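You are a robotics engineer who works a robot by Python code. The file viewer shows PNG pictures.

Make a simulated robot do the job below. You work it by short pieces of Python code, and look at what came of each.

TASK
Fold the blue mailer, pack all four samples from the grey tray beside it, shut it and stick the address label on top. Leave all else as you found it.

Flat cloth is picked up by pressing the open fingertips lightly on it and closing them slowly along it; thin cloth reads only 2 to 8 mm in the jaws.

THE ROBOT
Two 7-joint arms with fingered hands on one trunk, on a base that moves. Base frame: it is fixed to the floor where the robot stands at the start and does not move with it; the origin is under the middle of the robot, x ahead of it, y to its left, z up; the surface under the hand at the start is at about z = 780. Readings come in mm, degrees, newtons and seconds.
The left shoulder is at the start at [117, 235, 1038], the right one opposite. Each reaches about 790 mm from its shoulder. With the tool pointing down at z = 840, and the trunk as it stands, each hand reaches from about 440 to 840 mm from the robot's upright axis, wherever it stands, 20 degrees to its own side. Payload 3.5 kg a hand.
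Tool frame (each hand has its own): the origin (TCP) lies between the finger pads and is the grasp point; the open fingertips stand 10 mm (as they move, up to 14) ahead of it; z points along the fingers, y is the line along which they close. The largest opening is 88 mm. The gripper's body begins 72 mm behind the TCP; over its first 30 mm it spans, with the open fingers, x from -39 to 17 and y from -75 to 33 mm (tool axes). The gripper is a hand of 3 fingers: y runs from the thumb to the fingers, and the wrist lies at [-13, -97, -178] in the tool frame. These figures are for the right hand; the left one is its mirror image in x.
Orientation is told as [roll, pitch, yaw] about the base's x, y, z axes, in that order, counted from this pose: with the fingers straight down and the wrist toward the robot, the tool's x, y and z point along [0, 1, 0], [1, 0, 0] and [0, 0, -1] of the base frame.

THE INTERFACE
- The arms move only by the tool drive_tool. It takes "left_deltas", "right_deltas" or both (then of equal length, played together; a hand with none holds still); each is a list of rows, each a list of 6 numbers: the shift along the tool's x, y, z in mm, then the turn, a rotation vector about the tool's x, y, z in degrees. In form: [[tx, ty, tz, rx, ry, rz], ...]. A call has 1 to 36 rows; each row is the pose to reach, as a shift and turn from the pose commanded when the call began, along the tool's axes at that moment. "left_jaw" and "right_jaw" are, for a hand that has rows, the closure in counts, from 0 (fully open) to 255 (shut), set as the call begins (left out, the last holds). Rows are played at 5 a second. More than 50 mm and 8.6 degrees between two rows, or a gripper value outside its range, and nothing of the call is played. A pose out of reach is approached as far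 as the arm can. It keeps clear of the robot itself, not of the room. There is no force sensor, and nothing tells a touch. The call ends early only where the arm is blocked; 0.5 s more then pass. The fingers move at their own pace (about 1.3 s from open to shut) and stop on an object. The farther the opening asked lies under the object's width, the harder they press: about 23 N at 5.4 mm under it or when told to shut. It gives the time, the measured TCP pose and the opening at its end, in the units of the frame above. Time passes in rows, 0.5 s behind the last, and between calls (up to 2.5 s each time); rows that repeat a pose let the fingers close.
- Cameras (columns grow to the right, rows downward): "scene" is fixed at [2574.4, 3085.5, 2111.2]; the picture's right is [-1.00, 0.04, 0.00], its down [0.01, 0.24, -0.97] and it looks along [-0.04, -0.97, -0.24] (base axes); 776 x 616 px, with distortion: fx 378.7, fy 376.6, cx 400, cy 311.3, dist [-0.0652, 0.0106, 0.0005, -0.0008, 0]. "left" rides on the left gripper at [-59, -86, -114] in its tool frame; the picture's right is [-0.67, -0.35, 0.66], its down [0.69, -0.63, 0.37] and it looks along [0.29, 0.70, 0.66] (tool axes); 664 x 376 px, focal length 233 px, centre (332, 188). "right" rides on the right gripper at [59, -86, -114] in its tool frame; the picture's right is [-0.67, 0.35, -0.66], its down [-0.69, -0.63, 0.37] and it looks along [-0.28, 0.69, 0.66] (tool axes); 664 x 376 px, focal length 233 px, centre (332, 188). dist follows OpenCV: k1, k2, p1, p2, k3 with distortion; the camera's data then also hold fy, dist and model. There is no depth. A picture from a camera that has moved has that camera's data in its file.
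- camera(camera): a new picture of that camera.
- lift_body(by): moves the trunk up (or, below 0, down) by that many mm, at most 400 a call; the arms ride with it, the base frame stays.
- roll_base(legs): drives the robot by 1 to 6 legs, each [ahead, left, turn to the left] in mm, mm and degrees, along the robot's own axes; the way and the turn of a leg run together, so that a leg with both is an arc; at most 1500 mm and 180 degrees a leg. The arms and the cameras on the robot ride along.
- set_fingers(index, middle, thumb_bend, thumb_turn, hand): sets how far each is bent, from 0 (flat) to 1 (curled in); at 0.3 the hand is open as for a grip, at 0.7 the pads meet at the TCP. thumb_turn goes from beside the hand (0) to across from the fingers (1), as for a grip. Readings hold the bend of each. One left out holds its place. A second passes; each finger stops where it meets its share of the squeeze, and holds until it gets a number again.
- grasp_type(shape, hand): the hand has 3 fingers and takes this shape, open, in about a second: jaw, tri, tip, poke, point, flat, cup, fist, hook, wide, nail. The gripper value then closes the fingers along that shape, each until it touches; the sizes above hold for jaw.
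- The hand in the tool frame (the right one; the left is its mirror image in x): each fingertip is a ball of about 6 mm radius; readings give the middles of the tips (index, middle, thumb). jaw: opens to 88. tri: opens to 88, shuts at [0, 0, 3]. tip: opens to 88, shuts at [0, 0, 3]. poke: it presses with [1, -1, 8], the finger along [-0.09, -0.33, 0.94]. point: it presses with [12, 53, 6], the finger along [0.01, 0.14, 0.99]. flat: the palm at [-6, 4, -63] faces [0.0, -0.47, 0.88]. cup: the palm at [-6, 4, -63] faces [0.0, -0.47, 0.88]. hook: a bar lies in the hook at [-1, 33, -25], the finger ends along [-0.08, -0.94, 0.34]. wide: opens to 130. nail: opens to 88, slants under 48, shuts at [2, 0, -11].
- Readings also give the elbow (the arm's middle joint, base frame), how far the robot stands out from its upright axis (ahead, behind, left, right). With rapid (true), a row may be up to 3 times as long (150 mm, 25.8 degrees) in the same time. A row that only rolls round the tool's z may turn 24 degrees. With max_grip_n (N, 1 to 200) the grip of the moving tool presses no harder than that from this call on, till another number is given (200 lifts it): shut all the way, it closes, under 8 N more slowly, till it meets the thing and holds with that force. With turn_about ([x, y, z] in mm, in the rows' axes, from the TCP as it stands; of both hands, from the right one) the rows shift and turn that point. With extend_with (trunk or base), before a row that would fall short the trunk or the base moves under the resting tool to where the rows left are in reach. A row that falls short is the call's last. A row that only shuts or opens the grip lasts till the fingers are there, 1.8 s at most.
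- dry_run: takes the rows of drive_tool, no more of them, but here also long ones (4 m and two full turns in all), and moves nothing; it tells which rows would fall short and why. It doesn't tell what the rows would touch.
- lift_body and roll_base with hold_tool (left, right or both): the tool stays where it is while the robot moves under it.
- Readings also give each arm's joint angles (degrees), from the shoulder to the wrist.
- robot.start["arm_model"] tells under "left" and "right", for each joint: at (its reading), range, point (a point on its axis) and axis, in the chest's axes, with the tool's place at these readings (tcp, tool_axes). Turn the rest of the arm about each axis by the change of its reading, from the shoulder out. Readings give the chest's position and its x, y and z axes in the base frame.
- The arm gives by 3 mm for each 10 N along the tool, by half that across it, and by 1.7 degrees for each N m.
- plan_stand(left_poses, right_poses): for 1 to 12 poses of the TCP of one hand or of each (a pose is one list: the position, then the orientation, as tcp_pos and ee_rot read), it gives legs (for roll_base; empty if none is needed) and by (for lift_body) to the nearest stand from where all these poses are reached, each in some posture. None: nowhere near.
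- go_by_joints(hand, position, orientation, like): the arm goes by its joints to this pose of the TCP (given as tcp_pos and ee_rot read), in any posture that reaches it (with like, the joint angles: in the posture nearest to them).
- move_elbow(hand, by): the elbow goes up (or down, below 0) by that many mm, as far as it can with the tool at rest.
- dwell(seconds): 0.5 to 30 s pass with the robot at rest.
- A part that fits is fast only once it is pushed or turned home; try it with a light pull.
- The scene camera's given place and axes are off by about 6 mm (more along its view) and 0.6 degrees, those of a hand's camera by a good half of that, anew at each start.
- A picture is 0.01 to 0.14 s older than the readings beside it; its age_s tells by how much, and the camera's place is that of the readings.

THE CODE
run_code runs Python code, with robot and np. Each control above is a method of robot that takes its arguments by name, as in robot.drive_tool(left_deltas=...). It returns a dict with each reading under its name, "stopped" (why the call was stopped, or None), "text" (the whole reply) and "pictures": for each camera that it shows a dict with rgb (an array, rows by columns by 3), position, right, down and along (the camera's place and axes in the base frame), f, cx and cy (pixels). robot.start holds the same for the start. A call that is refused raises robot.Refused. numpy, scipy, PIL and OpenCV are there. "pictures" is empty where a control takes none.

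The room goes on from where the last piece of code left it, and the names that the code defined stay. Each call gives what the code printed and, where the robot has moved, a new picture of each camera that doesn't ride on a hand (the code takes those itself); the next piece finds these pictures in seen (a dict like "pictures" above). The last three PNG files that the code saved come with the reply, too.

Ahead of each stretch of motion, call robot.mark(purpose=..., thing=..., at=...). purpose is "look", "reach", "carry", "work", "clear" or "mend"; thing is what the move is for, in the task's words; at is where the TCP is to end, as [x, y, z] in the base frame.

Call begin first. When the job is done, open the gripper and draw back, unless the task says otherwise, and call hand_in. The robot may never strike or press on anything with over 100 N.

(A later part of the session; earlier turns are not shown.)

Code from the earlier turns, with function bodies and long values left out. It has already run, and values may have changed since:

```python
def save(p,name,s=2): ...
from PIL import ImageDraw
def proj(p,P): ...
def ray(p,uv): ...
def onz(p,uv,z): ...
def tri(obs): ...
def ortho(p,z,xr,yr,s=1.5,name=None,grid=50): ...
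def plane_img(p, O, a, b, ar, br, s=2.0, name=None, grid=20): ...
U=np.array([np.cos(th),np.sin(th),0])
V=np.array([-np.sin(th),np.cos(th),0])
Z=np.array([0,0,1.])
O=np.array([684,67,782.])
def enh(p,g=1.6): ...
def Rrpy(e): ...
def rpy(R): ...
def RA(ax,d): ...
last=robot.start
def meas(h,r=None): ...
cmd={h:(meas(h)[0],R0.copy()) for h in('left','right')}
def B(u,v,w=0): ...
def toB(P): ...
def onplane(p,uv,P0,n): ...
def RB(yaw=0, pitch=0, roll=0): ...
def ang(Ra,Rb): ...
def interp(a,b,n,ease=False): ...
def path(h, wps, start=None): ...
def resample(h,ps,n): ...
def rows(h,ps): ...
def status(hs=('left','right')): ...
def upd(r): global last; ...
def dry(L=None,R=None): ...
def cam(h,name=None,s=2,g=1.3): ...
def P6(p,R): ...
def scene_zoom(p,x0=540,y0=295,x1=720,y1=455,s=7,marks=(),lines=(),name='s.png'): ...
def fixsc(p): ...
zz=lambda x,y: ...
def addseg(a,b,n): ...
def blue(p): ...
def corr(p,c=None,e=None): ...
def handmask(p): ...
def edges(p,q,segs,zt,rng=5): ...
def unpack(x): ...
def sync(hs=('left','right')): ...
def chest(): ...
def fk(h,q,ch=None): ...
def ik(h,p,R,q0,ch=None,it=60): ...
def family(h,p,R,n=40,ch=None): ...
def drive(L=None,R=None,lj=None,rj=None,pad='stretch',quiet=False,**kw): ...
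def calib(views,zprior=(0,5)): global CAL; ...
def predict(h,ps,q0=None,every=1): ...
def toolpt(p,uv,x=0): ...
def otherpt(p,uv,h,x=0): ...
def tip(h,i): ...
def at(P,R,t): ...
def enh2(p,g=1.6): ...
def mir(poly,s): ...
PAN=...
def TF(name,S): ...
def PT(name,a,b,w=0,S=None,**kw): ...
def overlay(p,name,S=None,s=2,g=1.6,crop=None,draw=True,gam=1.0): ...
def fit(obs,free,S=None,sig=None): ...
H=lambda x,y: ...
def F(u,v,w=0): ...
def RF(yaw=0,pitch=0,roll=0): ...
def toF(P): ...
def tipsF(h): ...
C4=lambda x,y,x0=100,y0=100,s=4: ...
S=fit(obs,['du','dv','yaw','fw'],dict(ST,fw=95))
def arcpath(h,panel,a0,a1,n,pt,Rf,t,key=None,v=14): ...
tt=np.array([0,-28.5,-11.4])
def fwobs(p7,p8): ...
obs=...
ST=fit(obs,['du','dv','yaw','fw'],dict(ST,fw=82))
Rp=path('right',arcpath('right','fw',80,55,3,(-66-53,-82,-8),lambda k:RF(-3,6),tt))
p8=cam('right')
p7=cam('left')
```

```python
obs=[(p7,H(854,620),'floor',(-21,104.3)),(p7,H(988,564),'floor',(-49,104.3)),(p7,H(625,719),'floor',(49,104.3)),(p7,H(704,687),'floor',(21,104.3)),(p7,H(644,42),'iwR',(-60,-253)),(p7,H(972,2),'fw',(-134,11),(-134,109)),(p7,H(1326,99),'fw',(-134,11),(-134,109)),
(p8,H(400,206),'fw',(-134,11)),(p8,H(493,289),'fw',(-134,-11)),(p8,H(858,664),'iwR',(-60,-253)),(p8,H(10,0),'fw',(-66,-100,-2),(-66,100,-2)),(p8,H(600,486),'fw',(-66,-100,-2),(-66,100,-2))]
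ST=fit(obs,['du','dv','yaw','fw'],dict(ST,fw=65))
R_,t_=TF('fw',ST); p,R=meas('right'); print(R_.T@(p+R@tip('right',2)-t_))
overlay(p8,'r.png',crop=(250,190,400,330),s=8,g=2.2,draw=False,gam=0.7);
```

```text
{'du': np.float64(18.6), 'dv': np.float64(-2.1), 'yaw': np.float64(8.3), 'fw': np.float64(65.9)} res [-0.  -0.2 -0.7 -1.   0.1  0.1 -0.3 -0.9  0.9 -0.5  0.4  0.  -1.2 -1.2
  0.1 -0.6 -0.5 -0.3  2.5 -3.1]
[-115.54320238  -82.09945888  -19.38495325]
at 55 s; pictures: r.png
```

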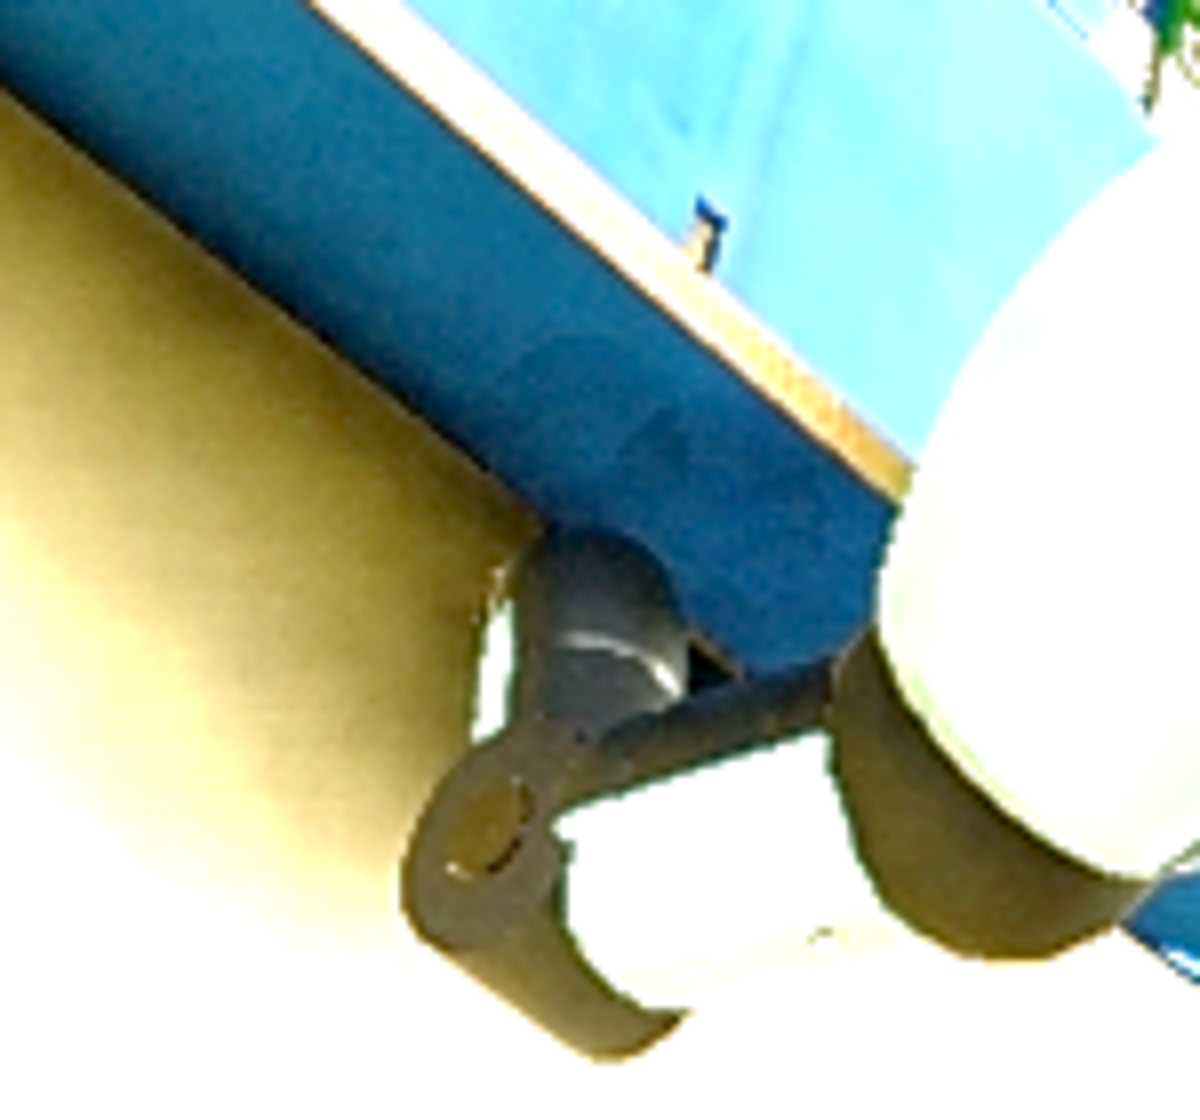

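```python
Rl=RF(-79,1.0)
Lp=path('left',[(cmd['left'][0]+Z*14,None,8),(F(41,0,2),Rl,20),(F(41,0,-12),Rl,5)])
S2=dict(ST,du=0,dv=-55,yaw=3)
def carry(pose,S0,S1):
    Ra,ta=TF('floor',S0); Rb,tb=TF('floor',S1); return (Rb@Ra.T@(pose[0]-ta)+tb,Rb@Ra.T@pose[1])
o=predict('left',Lp+[carry(Lp[-1],ST,S2)],every=3); r=dry(Lp)
if 'short' not in r['text']:
    robot.mark(purpose='reach',thing='blue mailer',at=Lp[-1][0].tolist())
    drive(L=Lp)
    Lp=path('left',[carry(cmd['left'],ST,S2)+(10,)]); Rp=path('right',[carry(cmd['right'],ST,S2)+(10,)])
    robot.mark(purpose='carry',thing='blue mailer',at=Lp[-1][0].tolist())
    drive(L=Lp,R=Rp)
    p8=cam('right'); p7=cam('left'); overlay(p7,'l.png',S=S2);overlay(p8,'r.png',S=S2);
```

```text
2 [113.  48. -64.  57. 139. -87. -23.] e 0.0 elb [470. 323. 914.] wr [720. 190. 959.]
5 [115.  41. -64.  47. 138. -87. -24.] e 0.0 elb [479. 286. 915.] wr [736. 163. 955.]
8 [115.  38. -65.  52. 136. -84. -23.] e 0.1 elb [482. 268. 909.] wr [719. 110. 946.]
every row is in reach
left fingertips at the last pose, as now bent (base frame): [[751.0, -5.0, 784.0], [765.0, -4.0, 783.0], [728.0, 134.0, 783.0]]
{"left joints allow a turn about the tool's z of": [10.0, -150.0]}
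t 57.5
left B [55.   6.1 -6.6] err(B) [-4.2  2.3  5.4] aerr [-0.   0.1 -0.2] w 129.9 tips [[73.0, -61.3, 6.1], [87.6, -59.3, 7.2], [32.6, 73.4, 6.5]] q [114.0, 43.0, -64.0, 50.0, 138.0, -86.0, -24.0] elb [473.0, 295.0, 913.0]
{"left joints allow a turn about the tool's z of": [20.0, -150.0], "right joints allow a turn about the tool's z of": [310.0, -60.0]}
t 59.2
left B [ 38.  -50.6  -5.7] err(B) [-2.9  2.3  6.3] aerr [-0.5 -0.3  0.5] w 129.6 tips [[50.5, -119.1, 7.6], [64.7, -116.2, 7.1], [18.7, 18.7, 6.0]] q [115.0, 39.0, -64.0, 55.0, 135.0, -84.0, -21.0] elb [478.0, 276.0, 913.0]
right B [ -67.9 -141.7   29. ] err(B) [ 1.6 -0.2 -1. ] aerr [ 0.3 -0.  -0. ] w 88.9 tips [[6.1, -133.9, 52.6], [13.4, -151.2, 49.0], [-95.8, -140.4, 37.9]] q [141.0, 58.0, -95.0, 118.0, -142.0, 99.0, -108.0] elb [427.0, -337.0, 1042.0]
at 59 s; pictures: scene, l.png, r.png
```

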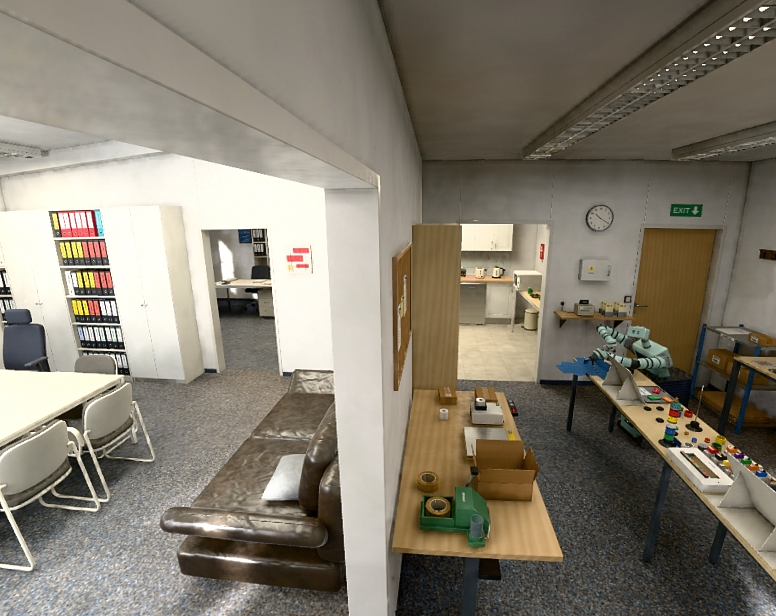

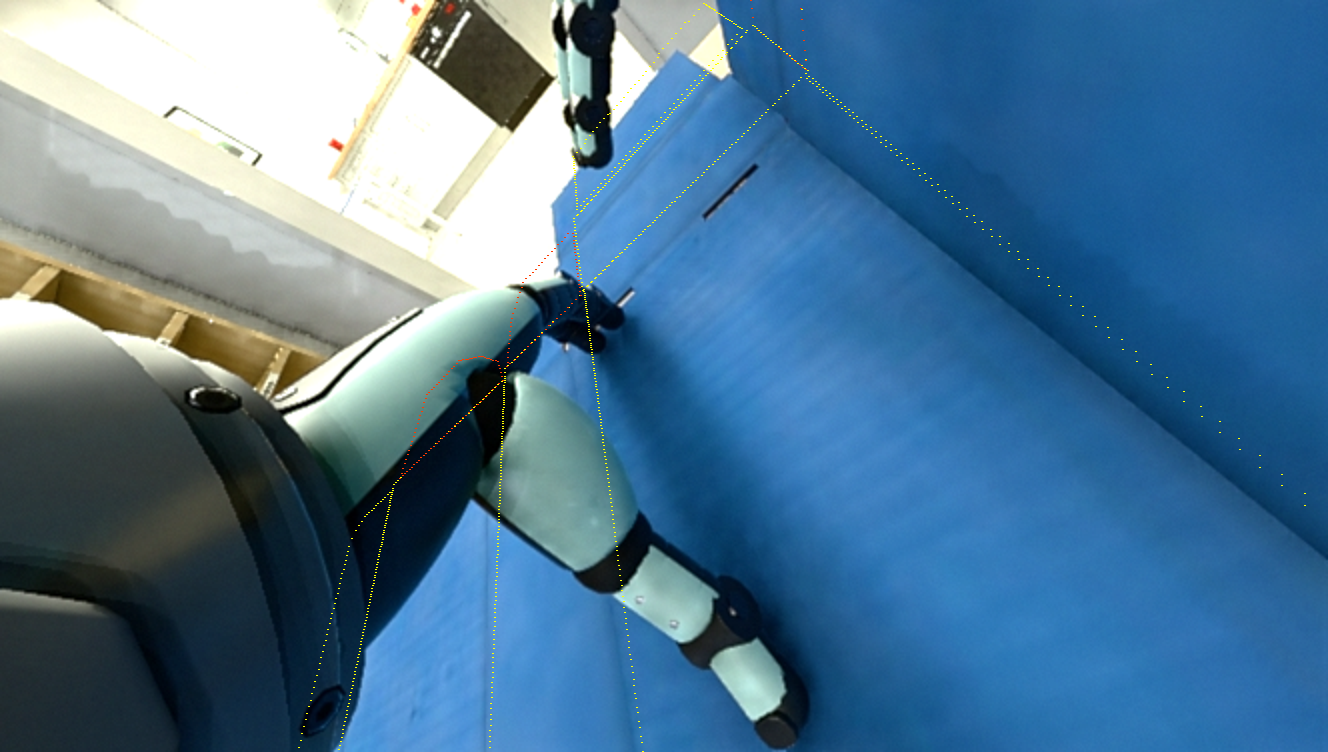

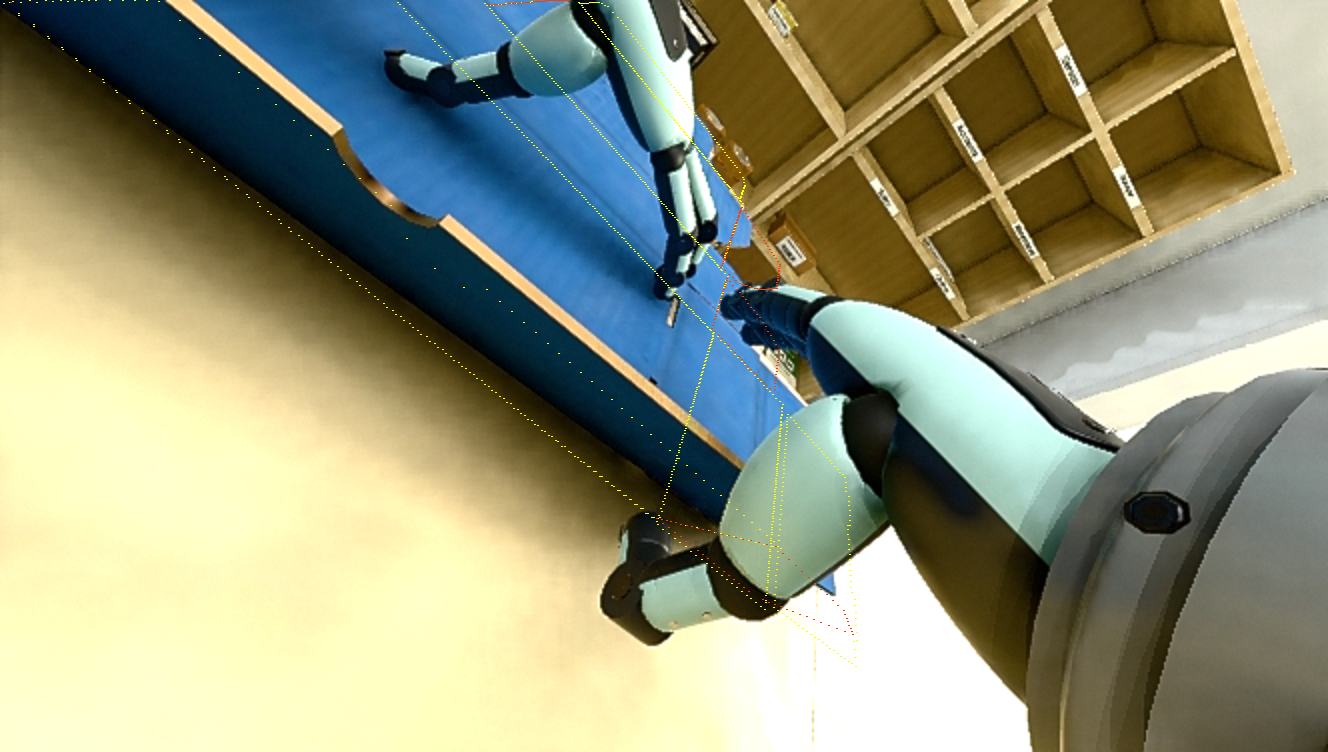

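```python
obs=[(p7,H(757,166),'floor',(-49,-107)),(p7,H(704,218),'floor',(-21,-107)),(p7,H(634,289),'floor',(21,-107)),(p7,H(678,51),'iwR',(-60,-253)),(p7,H(552,205),'iwR',(60,-253)),(p7,H(1300,540),'floor',(-65,-100),(-65,100)),
(p8,H(345,128),'fw',(-134,11)),(p8,H(448,214),'fw',(-134,-11)),(p8,H(194,0),'fw',(-134,11),(-134,109)),(p8,H(834,593),'iwR',(-60,-253)),(p8,H(10,0),'fw',(-66,-100,-2),(-66,100,-2)),(p8,H(640,466),'fw',(-66,-100,-2),(-66,100,-2))]
ST=fit(obs,['du','dv','yaw','fw'],S2); print(tipsF('left'),tipsF('right'))
overlay(p7,'l.png');overlay(p8,'r.png');
```

```text
{'du': np.float64(6.7), 'dv': np.float64(-32.1), 'yaw': np.float64(7.3), 'fw': np.float64(65.9)} res [-0.7 -0.7 -1.1  0.  -1.2 -0.4 -0.9  0.5 -0.8 -0.3 -1.  -0.4 -0.6  0.2
 -0.   0.3 -0.6  1.   2.5  1.5]
[[32.3, -91.9, 7.6], [46.7, -90.8, 7.1], [18.4, 48.8, 6.0]] [[-13.7, -100.9, 52.6], [-8.6, -118.9, 49.0], [-115.5, -94.3, 37.9]]
at 59 s; pictures: l.png, r.png
```

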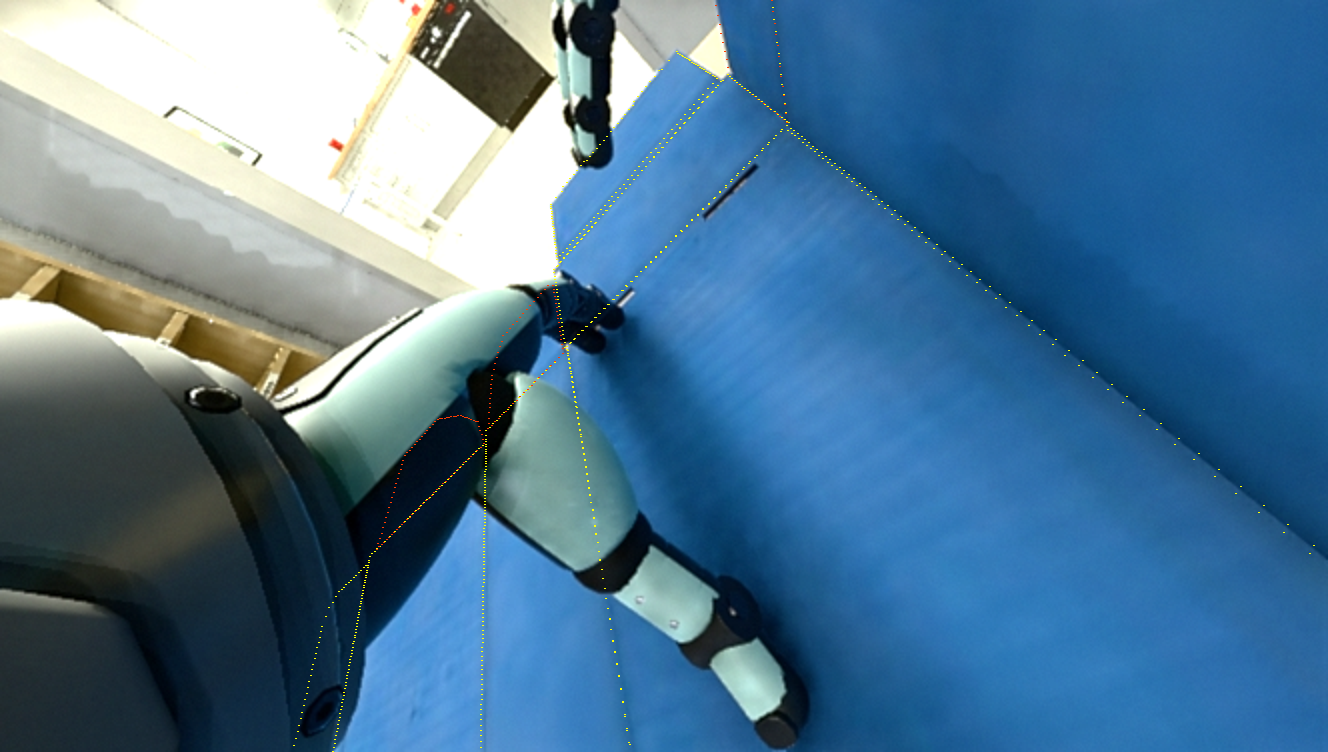

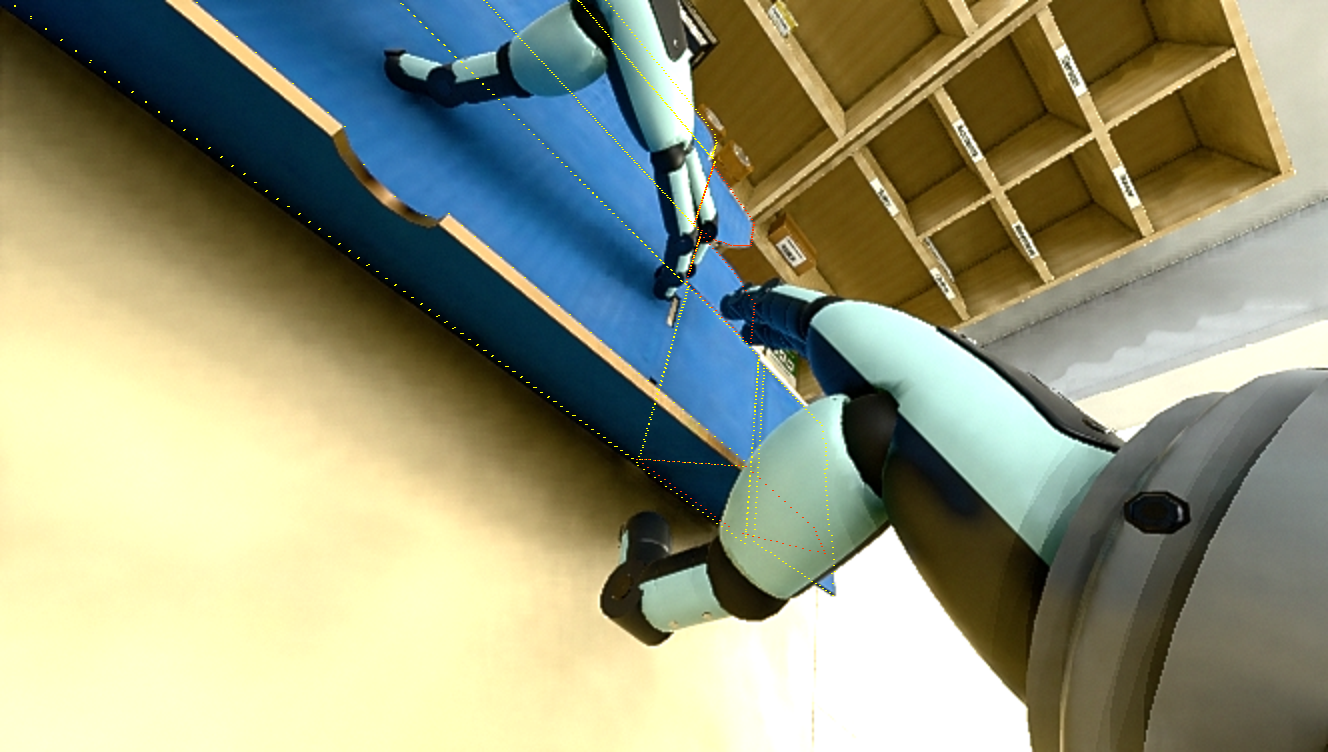

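```python
tt=np.array([0,-28,-11.6])
wps=[(at(PT('fw',-66-54,-97,-9,fw=66),RF(-6,6),tt),RF(-6,6),12)]
wps+=arcpath('right','fw',66,172,12,(-66-55,-98,-7.5),lambda k:RF(-6-6*k,6),tt)
Rp=path('right',wps); Rp+=[Rp[-1]]*4
Lp=path('left',[(cmd['left'][0]-Z*1.5,None,1.5)])
r=dry(Lp,Rp)
if 'short' not in r['text']:
    robot.mark(purpose='work',thing='blue mailer',at=Rp[-1][0].tolist())
    drive(L=Lp,R=Rp,pad='hold'); print(tipsF('right'),tipsF('left'))
    p8=cam('right'); p7=cam('left'); overlay(p7,'l.png',S=dict(ST,fw=170));overlay(p8,'r.png',S=dict(ST,fw=170));
```

```text
every row is in reach
left fingertips at the last pose, as now bent (base frame): [[719.0, -60.0, 783.0], [733.0, -59.0, 782.0], [708.0, 81.0, 782.0]]
right fingertips at the last pose, as now bent (base frame): [[775.0, -79.0, 808.0], [779.0, -98.0, 804.0], [674.0, -64.0, 794.0]]
{"left joints allow a turn about the tool's z of": [20.0, -60.0], "right joints allow a turn about the tool's z of": [70.0, -50.0], 'stopped in row 17 (right hand)': 'the arm was blocked; the commanded pose is now the measured one'}
STOPPED stopped in row 17 (right hand): the arm was blocked; the commanded pose is now the measured one
t 62.9
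left B [ 39.3 -50.5  -6.2] err(B) [0. 0. 0.] aerr [0. 0. 0.] w 129.5 tips [[51.3, -119.2, 6.5], [63.9, -117.4, 5.7], [21.2, 17.7, 4.9]] q [116.0, 38.0, -64.0, 52.0, 136.0, -86.0, -22.0] elb [480.0, 269.0, 910.0]
right B [  31.1 -131.6   25. ] err(B) [0. 0. 0.] aerr [0. 0. 0.] w 90.7 tips [[106.4, -128.8, 45.6], [112.4, -146.5, 41.5], [1.5, -131.5, 35.1]] q [136.0, 51.0, -95.0, 93.0, -136.0, 90.0, -118.0] elb [451.0, -310.0, 1016.0]
[[86.5, -108.7, 45.6], [90.2, -126.9, 41.5], [-17.9, -97.9, 35.1]] [[33.1, -92.1, 6.5], [45.8, -91.9, 5.7], [20.7, 47.6, 4.9]]
at 63 s; pictures: scene, l.png, r.png
```

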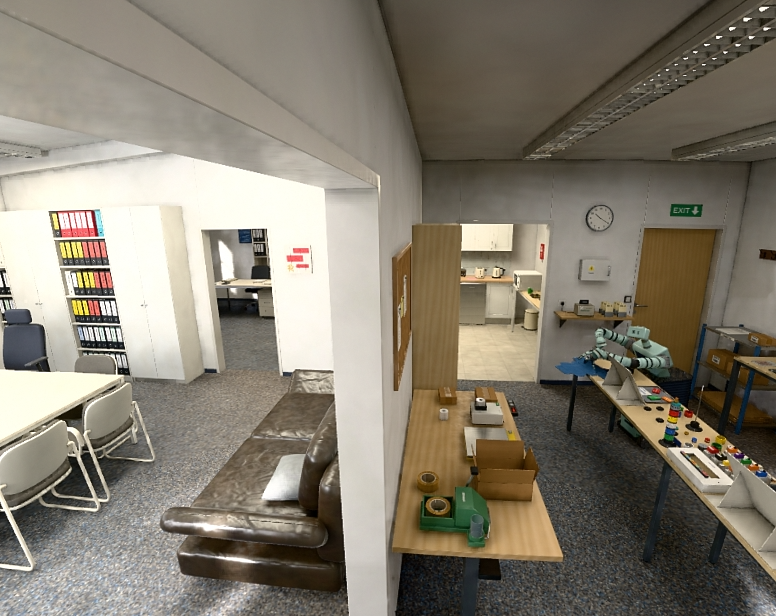

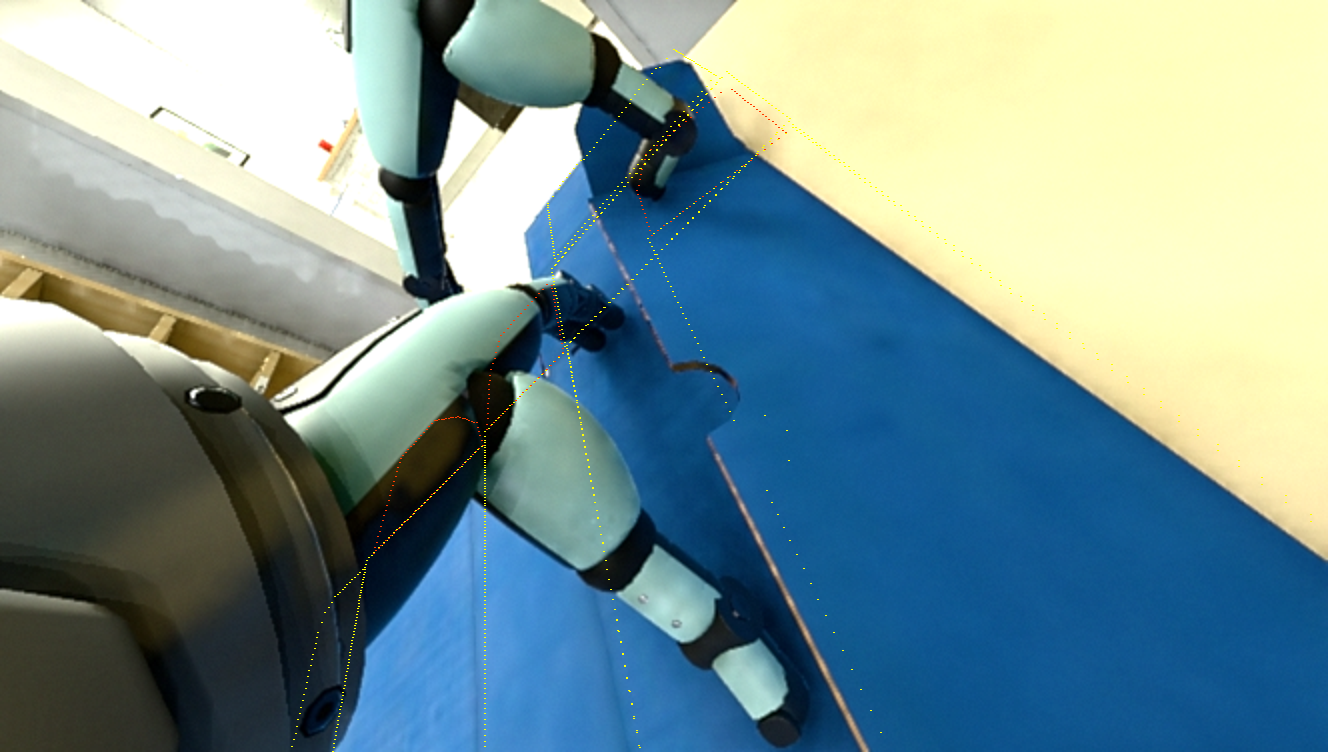

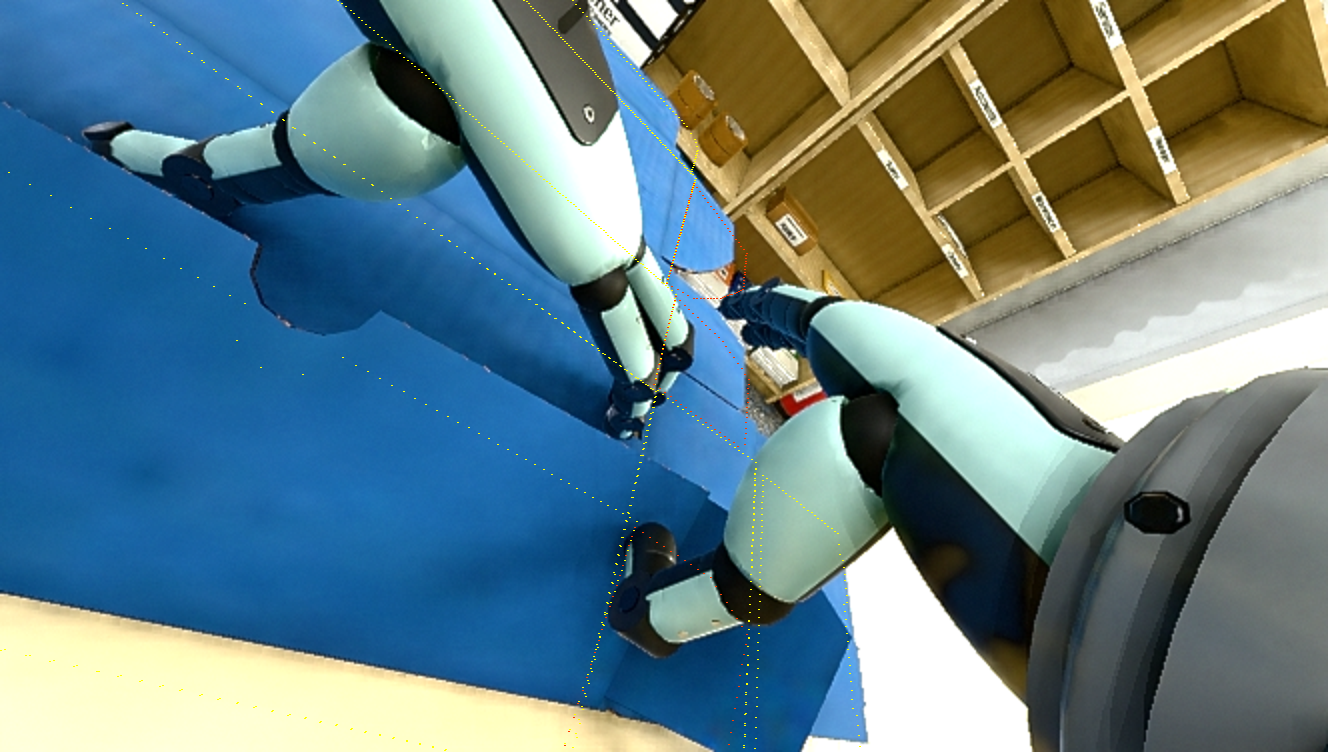

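```python
obs=[(p7,H(524,233),'iwR',(60,-253)),(p7,H(707,438),'fw',(-134,11)),(p7,H(670,370),'fw',(-134,-11)),(p7,H(588,201),'fw',(-134,-109)),(p7,H(861,750),'fw',(-134,11),(-134,109)),(p7,H(1326,561),'fw',(-66,-100,-2),(-66,100,-2)),(p7,H(760,156),'fw',(-66,-100,-2),(-66,100,-2)),
(p8,H(258,240),'fw',(-134,11)),(p8,H(381,310),'fw',(-134,-11)),(p8,H(709,492),'fw',(-134,-109)),(p8,H(867,741),'iwR',(-60,-253)),(p8,H(0,593),'fw',(-66,-100,-2),(-66,100,-2)),(p8,H(600,709),'fw',(-66,-100,-2),(-66,100,-2)),(p8,H(850,636),'feR',(-117,-171)),(p7,H(683,59),'feR',(-71,-169))]
S=fit(obs,['du','dv','yaw','fw','feR'],dict(ST,fw=140)); ST=S; print(tipsF('left'),tipsF('right'),last['right_fingertips'])
overlay(p7,'l.png');overlay(p8,'r.png');
```

```text
{'du': np.float64(15.2), 'dv': np.float64(-32.2), 'yaw': np.float64(11.5), 'fw': np.float64(143.5), 'feR': np.float64(-24.9)} res [-0.1  0.8 -2.   0.  -1.1 -1.6 -1.3 -0.  -1.  -0.  -0.5 -0.5  3.3 -1.7
  1.1 -2.9 -1.1 -2.7  0.1 -0.7 -0.2 -0.   0.1  1.7  0.1]
[[18.0, -92.5, 6.5], [30.7, -93.1, 5.7], [15.9, 47.8, 4.9]] [[70.0, -112.9, 45.6], [72.4, -131.4, 41.5], [-33.3, -94.5, 35.1]] [[8.4, 76.0, -15.7], [-8.8, 83.0, -11.4], [-1.8, -28.9, -12.0]]
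at 63 s; pictures: l.png, r.png
```

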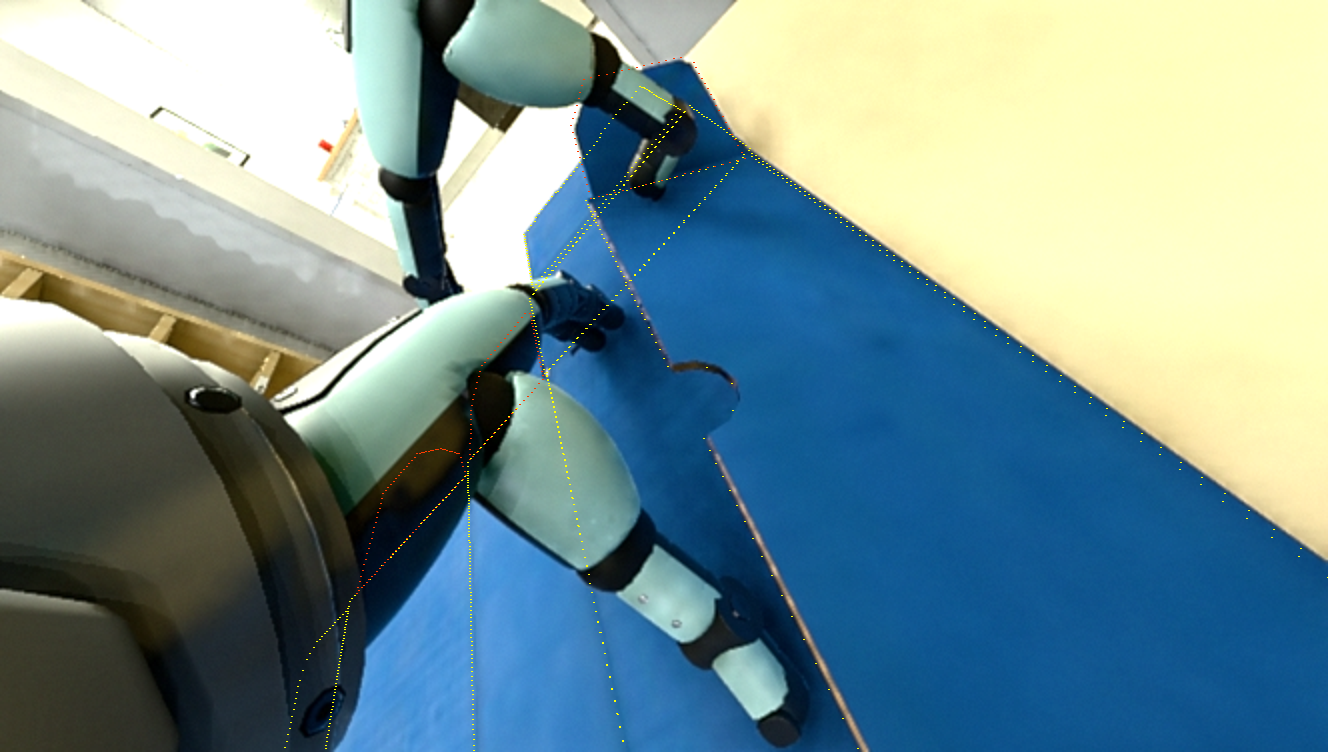

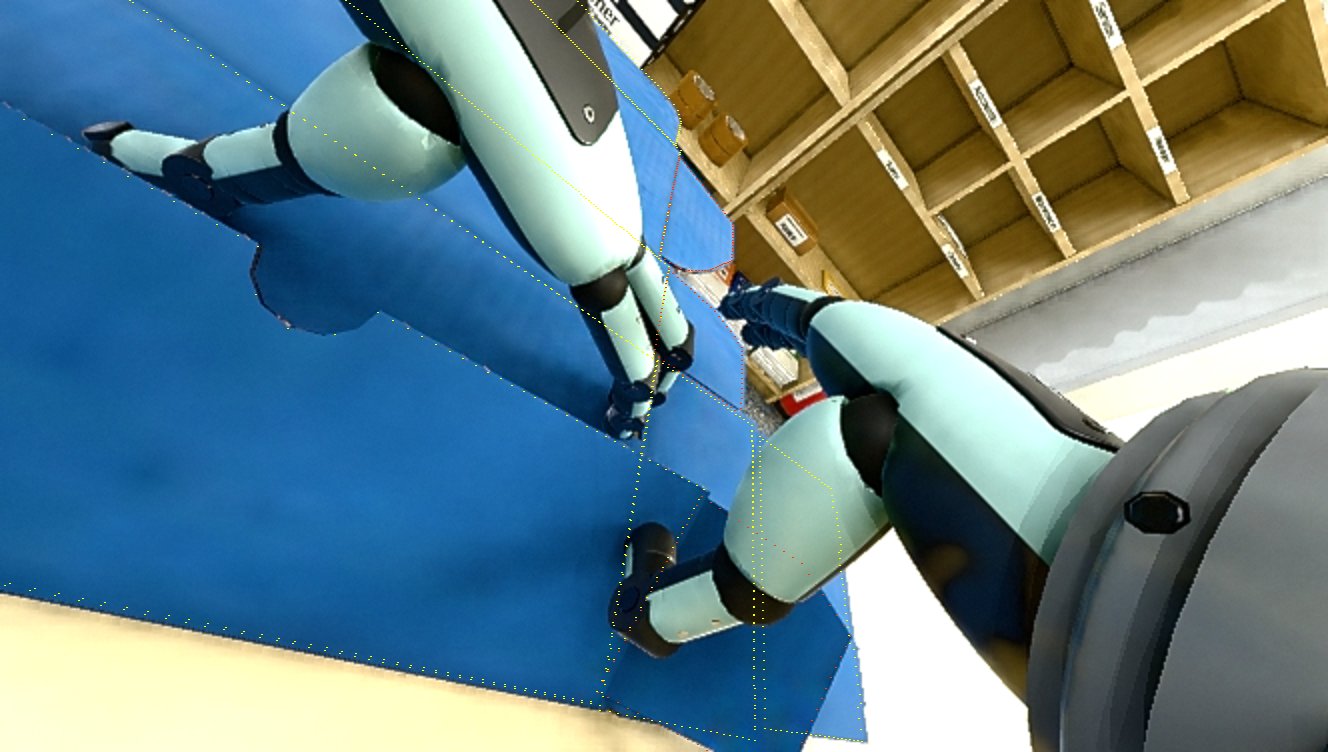

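```python
Rp=path('right',arcpath('right','fw',140,62,8,lambda k:(-66-50,-95+10*k,-9),lambda k:RF(-14+8*k,6),tt))
Lp=path('left',[(cmd['left'][0]-Z*1.5,None,1.5)])
robot.mark(purpose='clear',thing='blue mailer',at=Rp[-1][0].tolist())
drive(L=Lp,R=Rp,pad='hold'); print(tipsF('right'),tipsF('left'))
p8=cam('right'); p7=cam('left'); overlay(p7,'l.png',S=dict(ST,fw=75,feR=0));overlay(p8,'r.png',S=dict(ST,fw=75,feR=0));
```

```text
{"left joints allow a turn about the tool's z of": [20.0, -100.0], "right joints allow a turn about the tool's z of": [320.0, -50.0]}
t 65.1
left B [ 38.4 -51.9  -6.1] err(B) [-0.9 -1.3  1.6] aerr [-0.3 -0.1 -0.3] w 130.1 tips [[50.0, -120.6, 7.0], [63.9, -118.7, 6.0], [20.6, 16.8, 6.2]] q [115.0, 38.0, -64.0, 54.0, 136.0, -85.0, -22.0] elb [478.0, 274.0, 914.0]
right B [ -33.4 -131.8   26.1] err(B) [ 0.1  0.2 -4.7] aerr [-0.2 -0.9 -0.5] w 88.4 tips [[39.1, -116.9, 50.8], [48.1, -133.4, 47.4], [-62.4, -133.9, 34.5]] q [139.0, 57.0, -95.0, 112.0, -141.0, 90.0, -113.0] elb [434.0, -338.0, 1030.0]
[[6.6, -87.7, 50.8], [12.0, -105.7, 47.4], [-96.4, -84.1, 34.5]] [[16.5, -93.5, 7.0], [30.4, -94.4, 6.0], [15.1, 46.9, 6.2]]
at 65 s; pictures: scene, l.png, r.png
```

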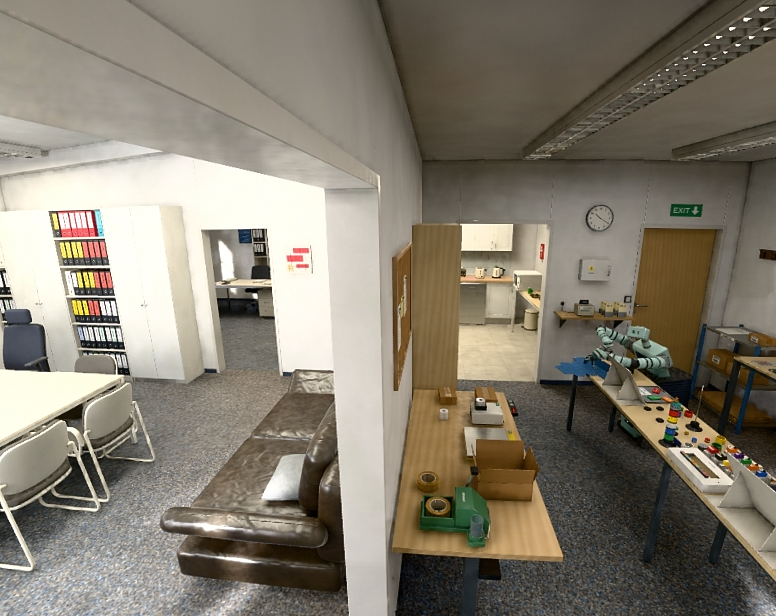

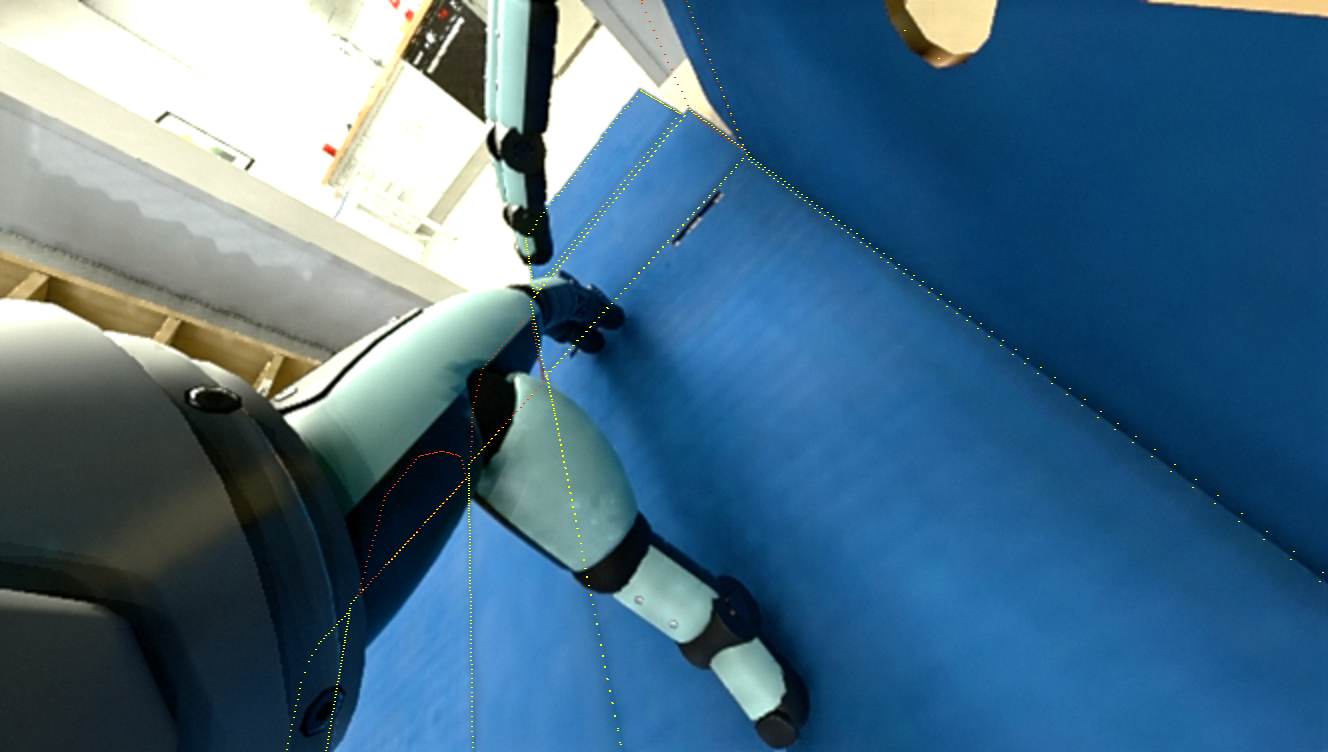

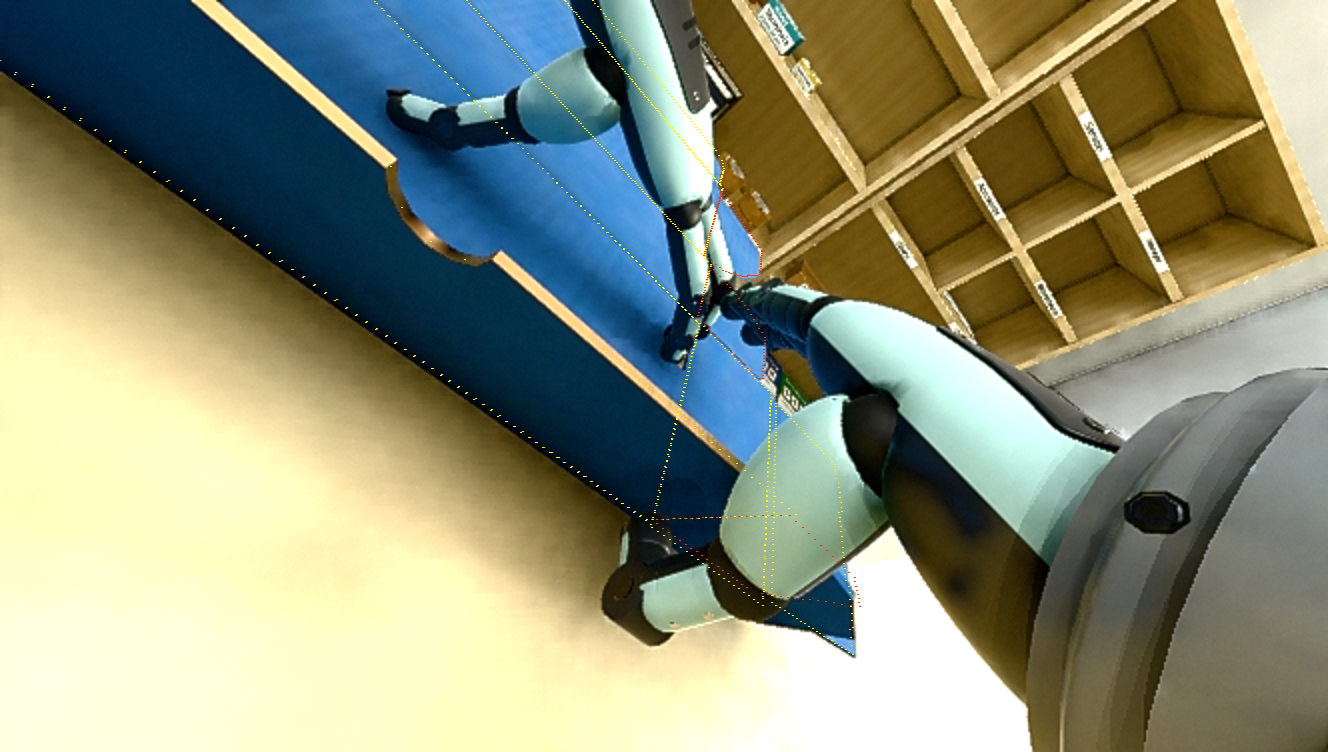

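```python
obs=[(p7,H(640,89),'iwR',(-60,-253)),(p7,H(722,193),'floor',(-49,-107)),(p7,H(675,244),'floor',(-21,-107)),(p7,H(1147,2),'fw',(-134,11),(-134,109)),(p7,H(1326,16),'fw',(-134,11),(-134,109)),
(p8,H(397,158),'fw',(-134,11)),(p8,H(501,251),'fw',(-134,-11)),(p8,H(217,0),'fw',(-134,11),(-134,109)),(p8,H(855,656),'iwR',(-60,-253)),(p8,H(0,70),'fw',(-66,-100,-2),(-66,100,-2)),(p8,H(625,515),'fw',(-66,-100,-2),(-66,100,-2)),(p8,H(854,638),'feR',(-117,-171))]
ST=fit(obs,['du','dv','yaw','fw','feR'],dict(ST,fw=75,feR=-10))
```

```text
{'du': np.float64(15.1), 'dv': np.float64(-32.3), 'yaw': np.float64(11.3), 'fw': np.float64(76.9), 'feR': np.float64(-11.0)} res [ 0.8  0.1 -0.5 -0.9 -1.  -0.3  0.2  0.   0.3  0.5 -0.3 -0.9  0.2 -1.4
  0.2  0.4 -0.9  0.3  0.1]
at 65 s; pictures: none, as the robot has not moved
```

```python
from matplotlib.path import Path as MPath
```

```text
Traceback (most recent call last):
  File "code47", line 2, in <module>
    from matplotlib.path import Path as MPath
ModuleNotFoundError: No module named 'matplotlib'
at 65 s; pictures: none, as the robot has not moved
```

```python
JAW=[[5.3,49.1,2],[-8.8,49.8,3],[0,-50.4,1.2]]; WIDE=[[4.8,70.6,-12.2],[-9.5,70.8,-11.3],[0.5,-70.9,-13.2]]
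def jawtips(w): 
    k=w/88.; return [[5.2,6+43*k,3-k],[-8.9,6+43.8*k,3],[0,-6.6-43.8*k,3-1.8*k]]
def knee(a,b,l1,l2,side):
    d=b-a; L=np.linalg.norm(d); e=d/L; L=min(L,l1+l2-.01); x=(l1*l1-l2*l2+L*L)/(2*L); hh=np.sqrt(max(l1*l1-x*x,0))
    n=np.array([0,e[2],-e[1]]); n/=np.linalg.norm(n); return a+e*x+side*n*hh
def handcaps(tips):
    A=lambda *a:np.array(a,float); i,m,t=[np.array(x,float) for x in tips]
    ki,km=A(10,24,-66),A(-12,26,-68); pi_,pm=knee(ki,i,43,31,1),knee(km,m,45,32,1)
    cmc=A(8,-24,-76); d=t-cmc; mcp=cmc+d/np.linalg.norm(d)*33+A(0,-3,0); ip=knee(mcp,t,33,19.5,-1)
    return [('wrist',A(-13,-97,-178),A(-13,-90,-168),48),('flange',A(-13,-80,-155),A(-13,-58,-126),33),
      ('palm',A(2,-44,-110),ki,13),('palm',A(-14,-44,-110),km,13),('idx',ki,pi_,8.5),('idx',pi_,i,6.5),('mid',km,pm,8.5),('mid',pm,m,6.5),
      ('thb',cmc,mcp,16),('thb',mcp,ip,8.5),('thb',ip,t,6.5),('cam',A(59,-86,-114),A(30,-80,-135),18)]
def spheres(h,pose,tips,pts=None):
    # tips given for the right hand (mirror for left)
    p,R=pose; out=[];names=[]; M=np.array([-1,1,1.]) if h=='left' else np.ones(3)
    for n,a,b,r in handcaps(tips):
        k=max(2,int(np.linalg.norm(b-a)/4)+1)
        for x in np.linspace(a,b,k): out.append(np.r_[p+R@(x*M),r]); names.append(n)
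    if pts is not None:
        for n,a,b,r in (('upper',pts[1],pts[3],52),('elbow',pts[3],pts[3],58),('fore',pts[3],pts[5],48)):
            for x in np.linspace(a,b,12): out.append(np.r_[x,r]); names.append(n)
    return np.array(out),np.array(names)
def polydist(Q,poly):
    P=np.array(poly,float); A=P; Bq=np.roll(P,-1,0); d=Bq-A
    t=np.clip(((Q[:,None,:]-A)*d).sum(-1)/(d*d).sum(-1),0,1); dist=np.linalg.norm(Q[:,None,:]-(A+t[...,None]*d),axis=-1).min(1)
    c=((A[:,1]>Q[:,1:2])!=(Bq[:,1]>Q[:,1:2]))&(Q[:,0:1]<A[:,0]+(Q[:,1:2]-A[:,1])*d[:,0]/np.where(d[:,1]==0,1e-9,d[:,1]))
    dist[c.sum(1)%2==1]=0; return dist
DISP=[(-177,64),(-213,-50),(-320,-16),(-284,100)]
def clear(sp,names,S,thr=8,skip=()):
    res={}
    def add(k,d):
        for n in set(names):
            m=d[names==n].min()
            if m<thr and (n,k) not in skip: res[n+'-'+k]=round(float(m),1)
    for k,(par,hp,ax,poly) in PAN.items():
        R,t=TF(k,S); Q=(sp[:,:3]-t)@R; add(k,np.hypot(polydist(Q[:,:2],poly),Q[:,2]+1)-1-sp[:,3])
    Q=np.stack([(sp[:,:3]-O)@U,(sp[:,:3]-O)@V,sp[:,2]-O[2]],1)
    add('DISP',np.hypot(polydist(Q[:,:2],DISP),np.maximum(Q[:,2]-68,0))-sp[:,3])
    add('TABLE',np.hypot(polydist(Q[:,:2],[(108,-283),(108,2000),(-385,2000),(-385,-283)]),np.maximum(Q[:,2]+2,0))-sp[:,3])
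    add('CARD',np.hypot(polydist(Q[:,[0,2]],[(-88,-2),(60,259),(40,190),(106,-2)]),np.maximum(262-Q[:,1],0))-sp[:,3])
    return res
def handhand(a,na,b,nb):
    d=np.linalg.norm(a[:,None,:3]-b[None,:,:3],axis=-1)-a[:,None,3]-b[None,:,3]; i,j=np.unravel_index(d.argmin(),d.shape); return round(float(d[i,j]),1),str(na[i]),str(nb[j])
def rtips(h):
    t=np.array(last[h+'_fingertips'],float)
    if h=='left': t[:,0]*=-1
    return t
def check(h,ps,tips,Ss=None,other=None,thr=8,q0=None,every=1,skip=()):
    q=np.array(q0 if q0 is not None else last[h+'_joint angles'],float)
    for i,ps_ in enumerate(ps):
        q,e,pts=ik(h,ps_[0],ps_[1],q)
        if i%every and i!=len(ps)-1 and e<1: continue
        S=Ss[i] if isinstance(Ss,list) else (Ss or ST); tp=tips(i) if callable(tips) else tips
        sp,n=spheres(h,ps_,tp,pts); txt=clear(sp,n,S,thr,skip)
        hh=handhand(sp,n,*other) if other is not None else ''
        print(i,q.round().astype(int).tolist(),('IKERR %.0f'%e) if e>1 else '','ez',int(pts[3][2]),txt,hh)
    return q
def nowsph(h):
    return spheres(h,meas(h),rtips(h),fk(h,last[h+'_joint angles'])[2])
def drawsph(I,p,sp,s=2,col=(0,255,0,90)):
    q=corr(p); D=ImageDraw.Draw(I,'RGBA'); uv,z=proj(q,sp[:,:3])
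    for a,zz_,r in zip(uv,z,sp[:,3]):
        if zz_>r+10: rr=r*233/zz_*s; c=(a+.5)*s; D.ellipse([c[0]-rr,c[1]-rr,c[0]+rr,c[1]+rr],outline=col)
    return I
I=overlay(p8,None,draw=False); drawsph(I,p8,nowsph('left')[0]); drawsph(I,p8,nowsph('right')[0][nowsph('right')[1]=='thb'],col=(255,0,0,90)).save('r.png')
print(clear(*nowsph('left'),ST,30),clear(*nowsph('right'),ST,30),handhand(*nowsph('left'),*nowsph('right')))
```

```text
{'thb-floor': -0.3, 'idx-floor': 0.5, 'mid-floor': -0.5, 'mid-bw': 28.3, 'idx-owR': 12.3, 'mid-owR': 11.1, 'thb-TABLE': 1.7, 'idx-TABLE': 2.5, 'mid-TABLE': 1.5} {'thb-fw': 1.9, 'palm-fw': 26.0, 'thb-feR': 17.9, 'palm-feR': 29.7, 'thb-TABLE': 29.6} (2.6, 'idx', 'idx')
at 65 s; pictures: r.png
```

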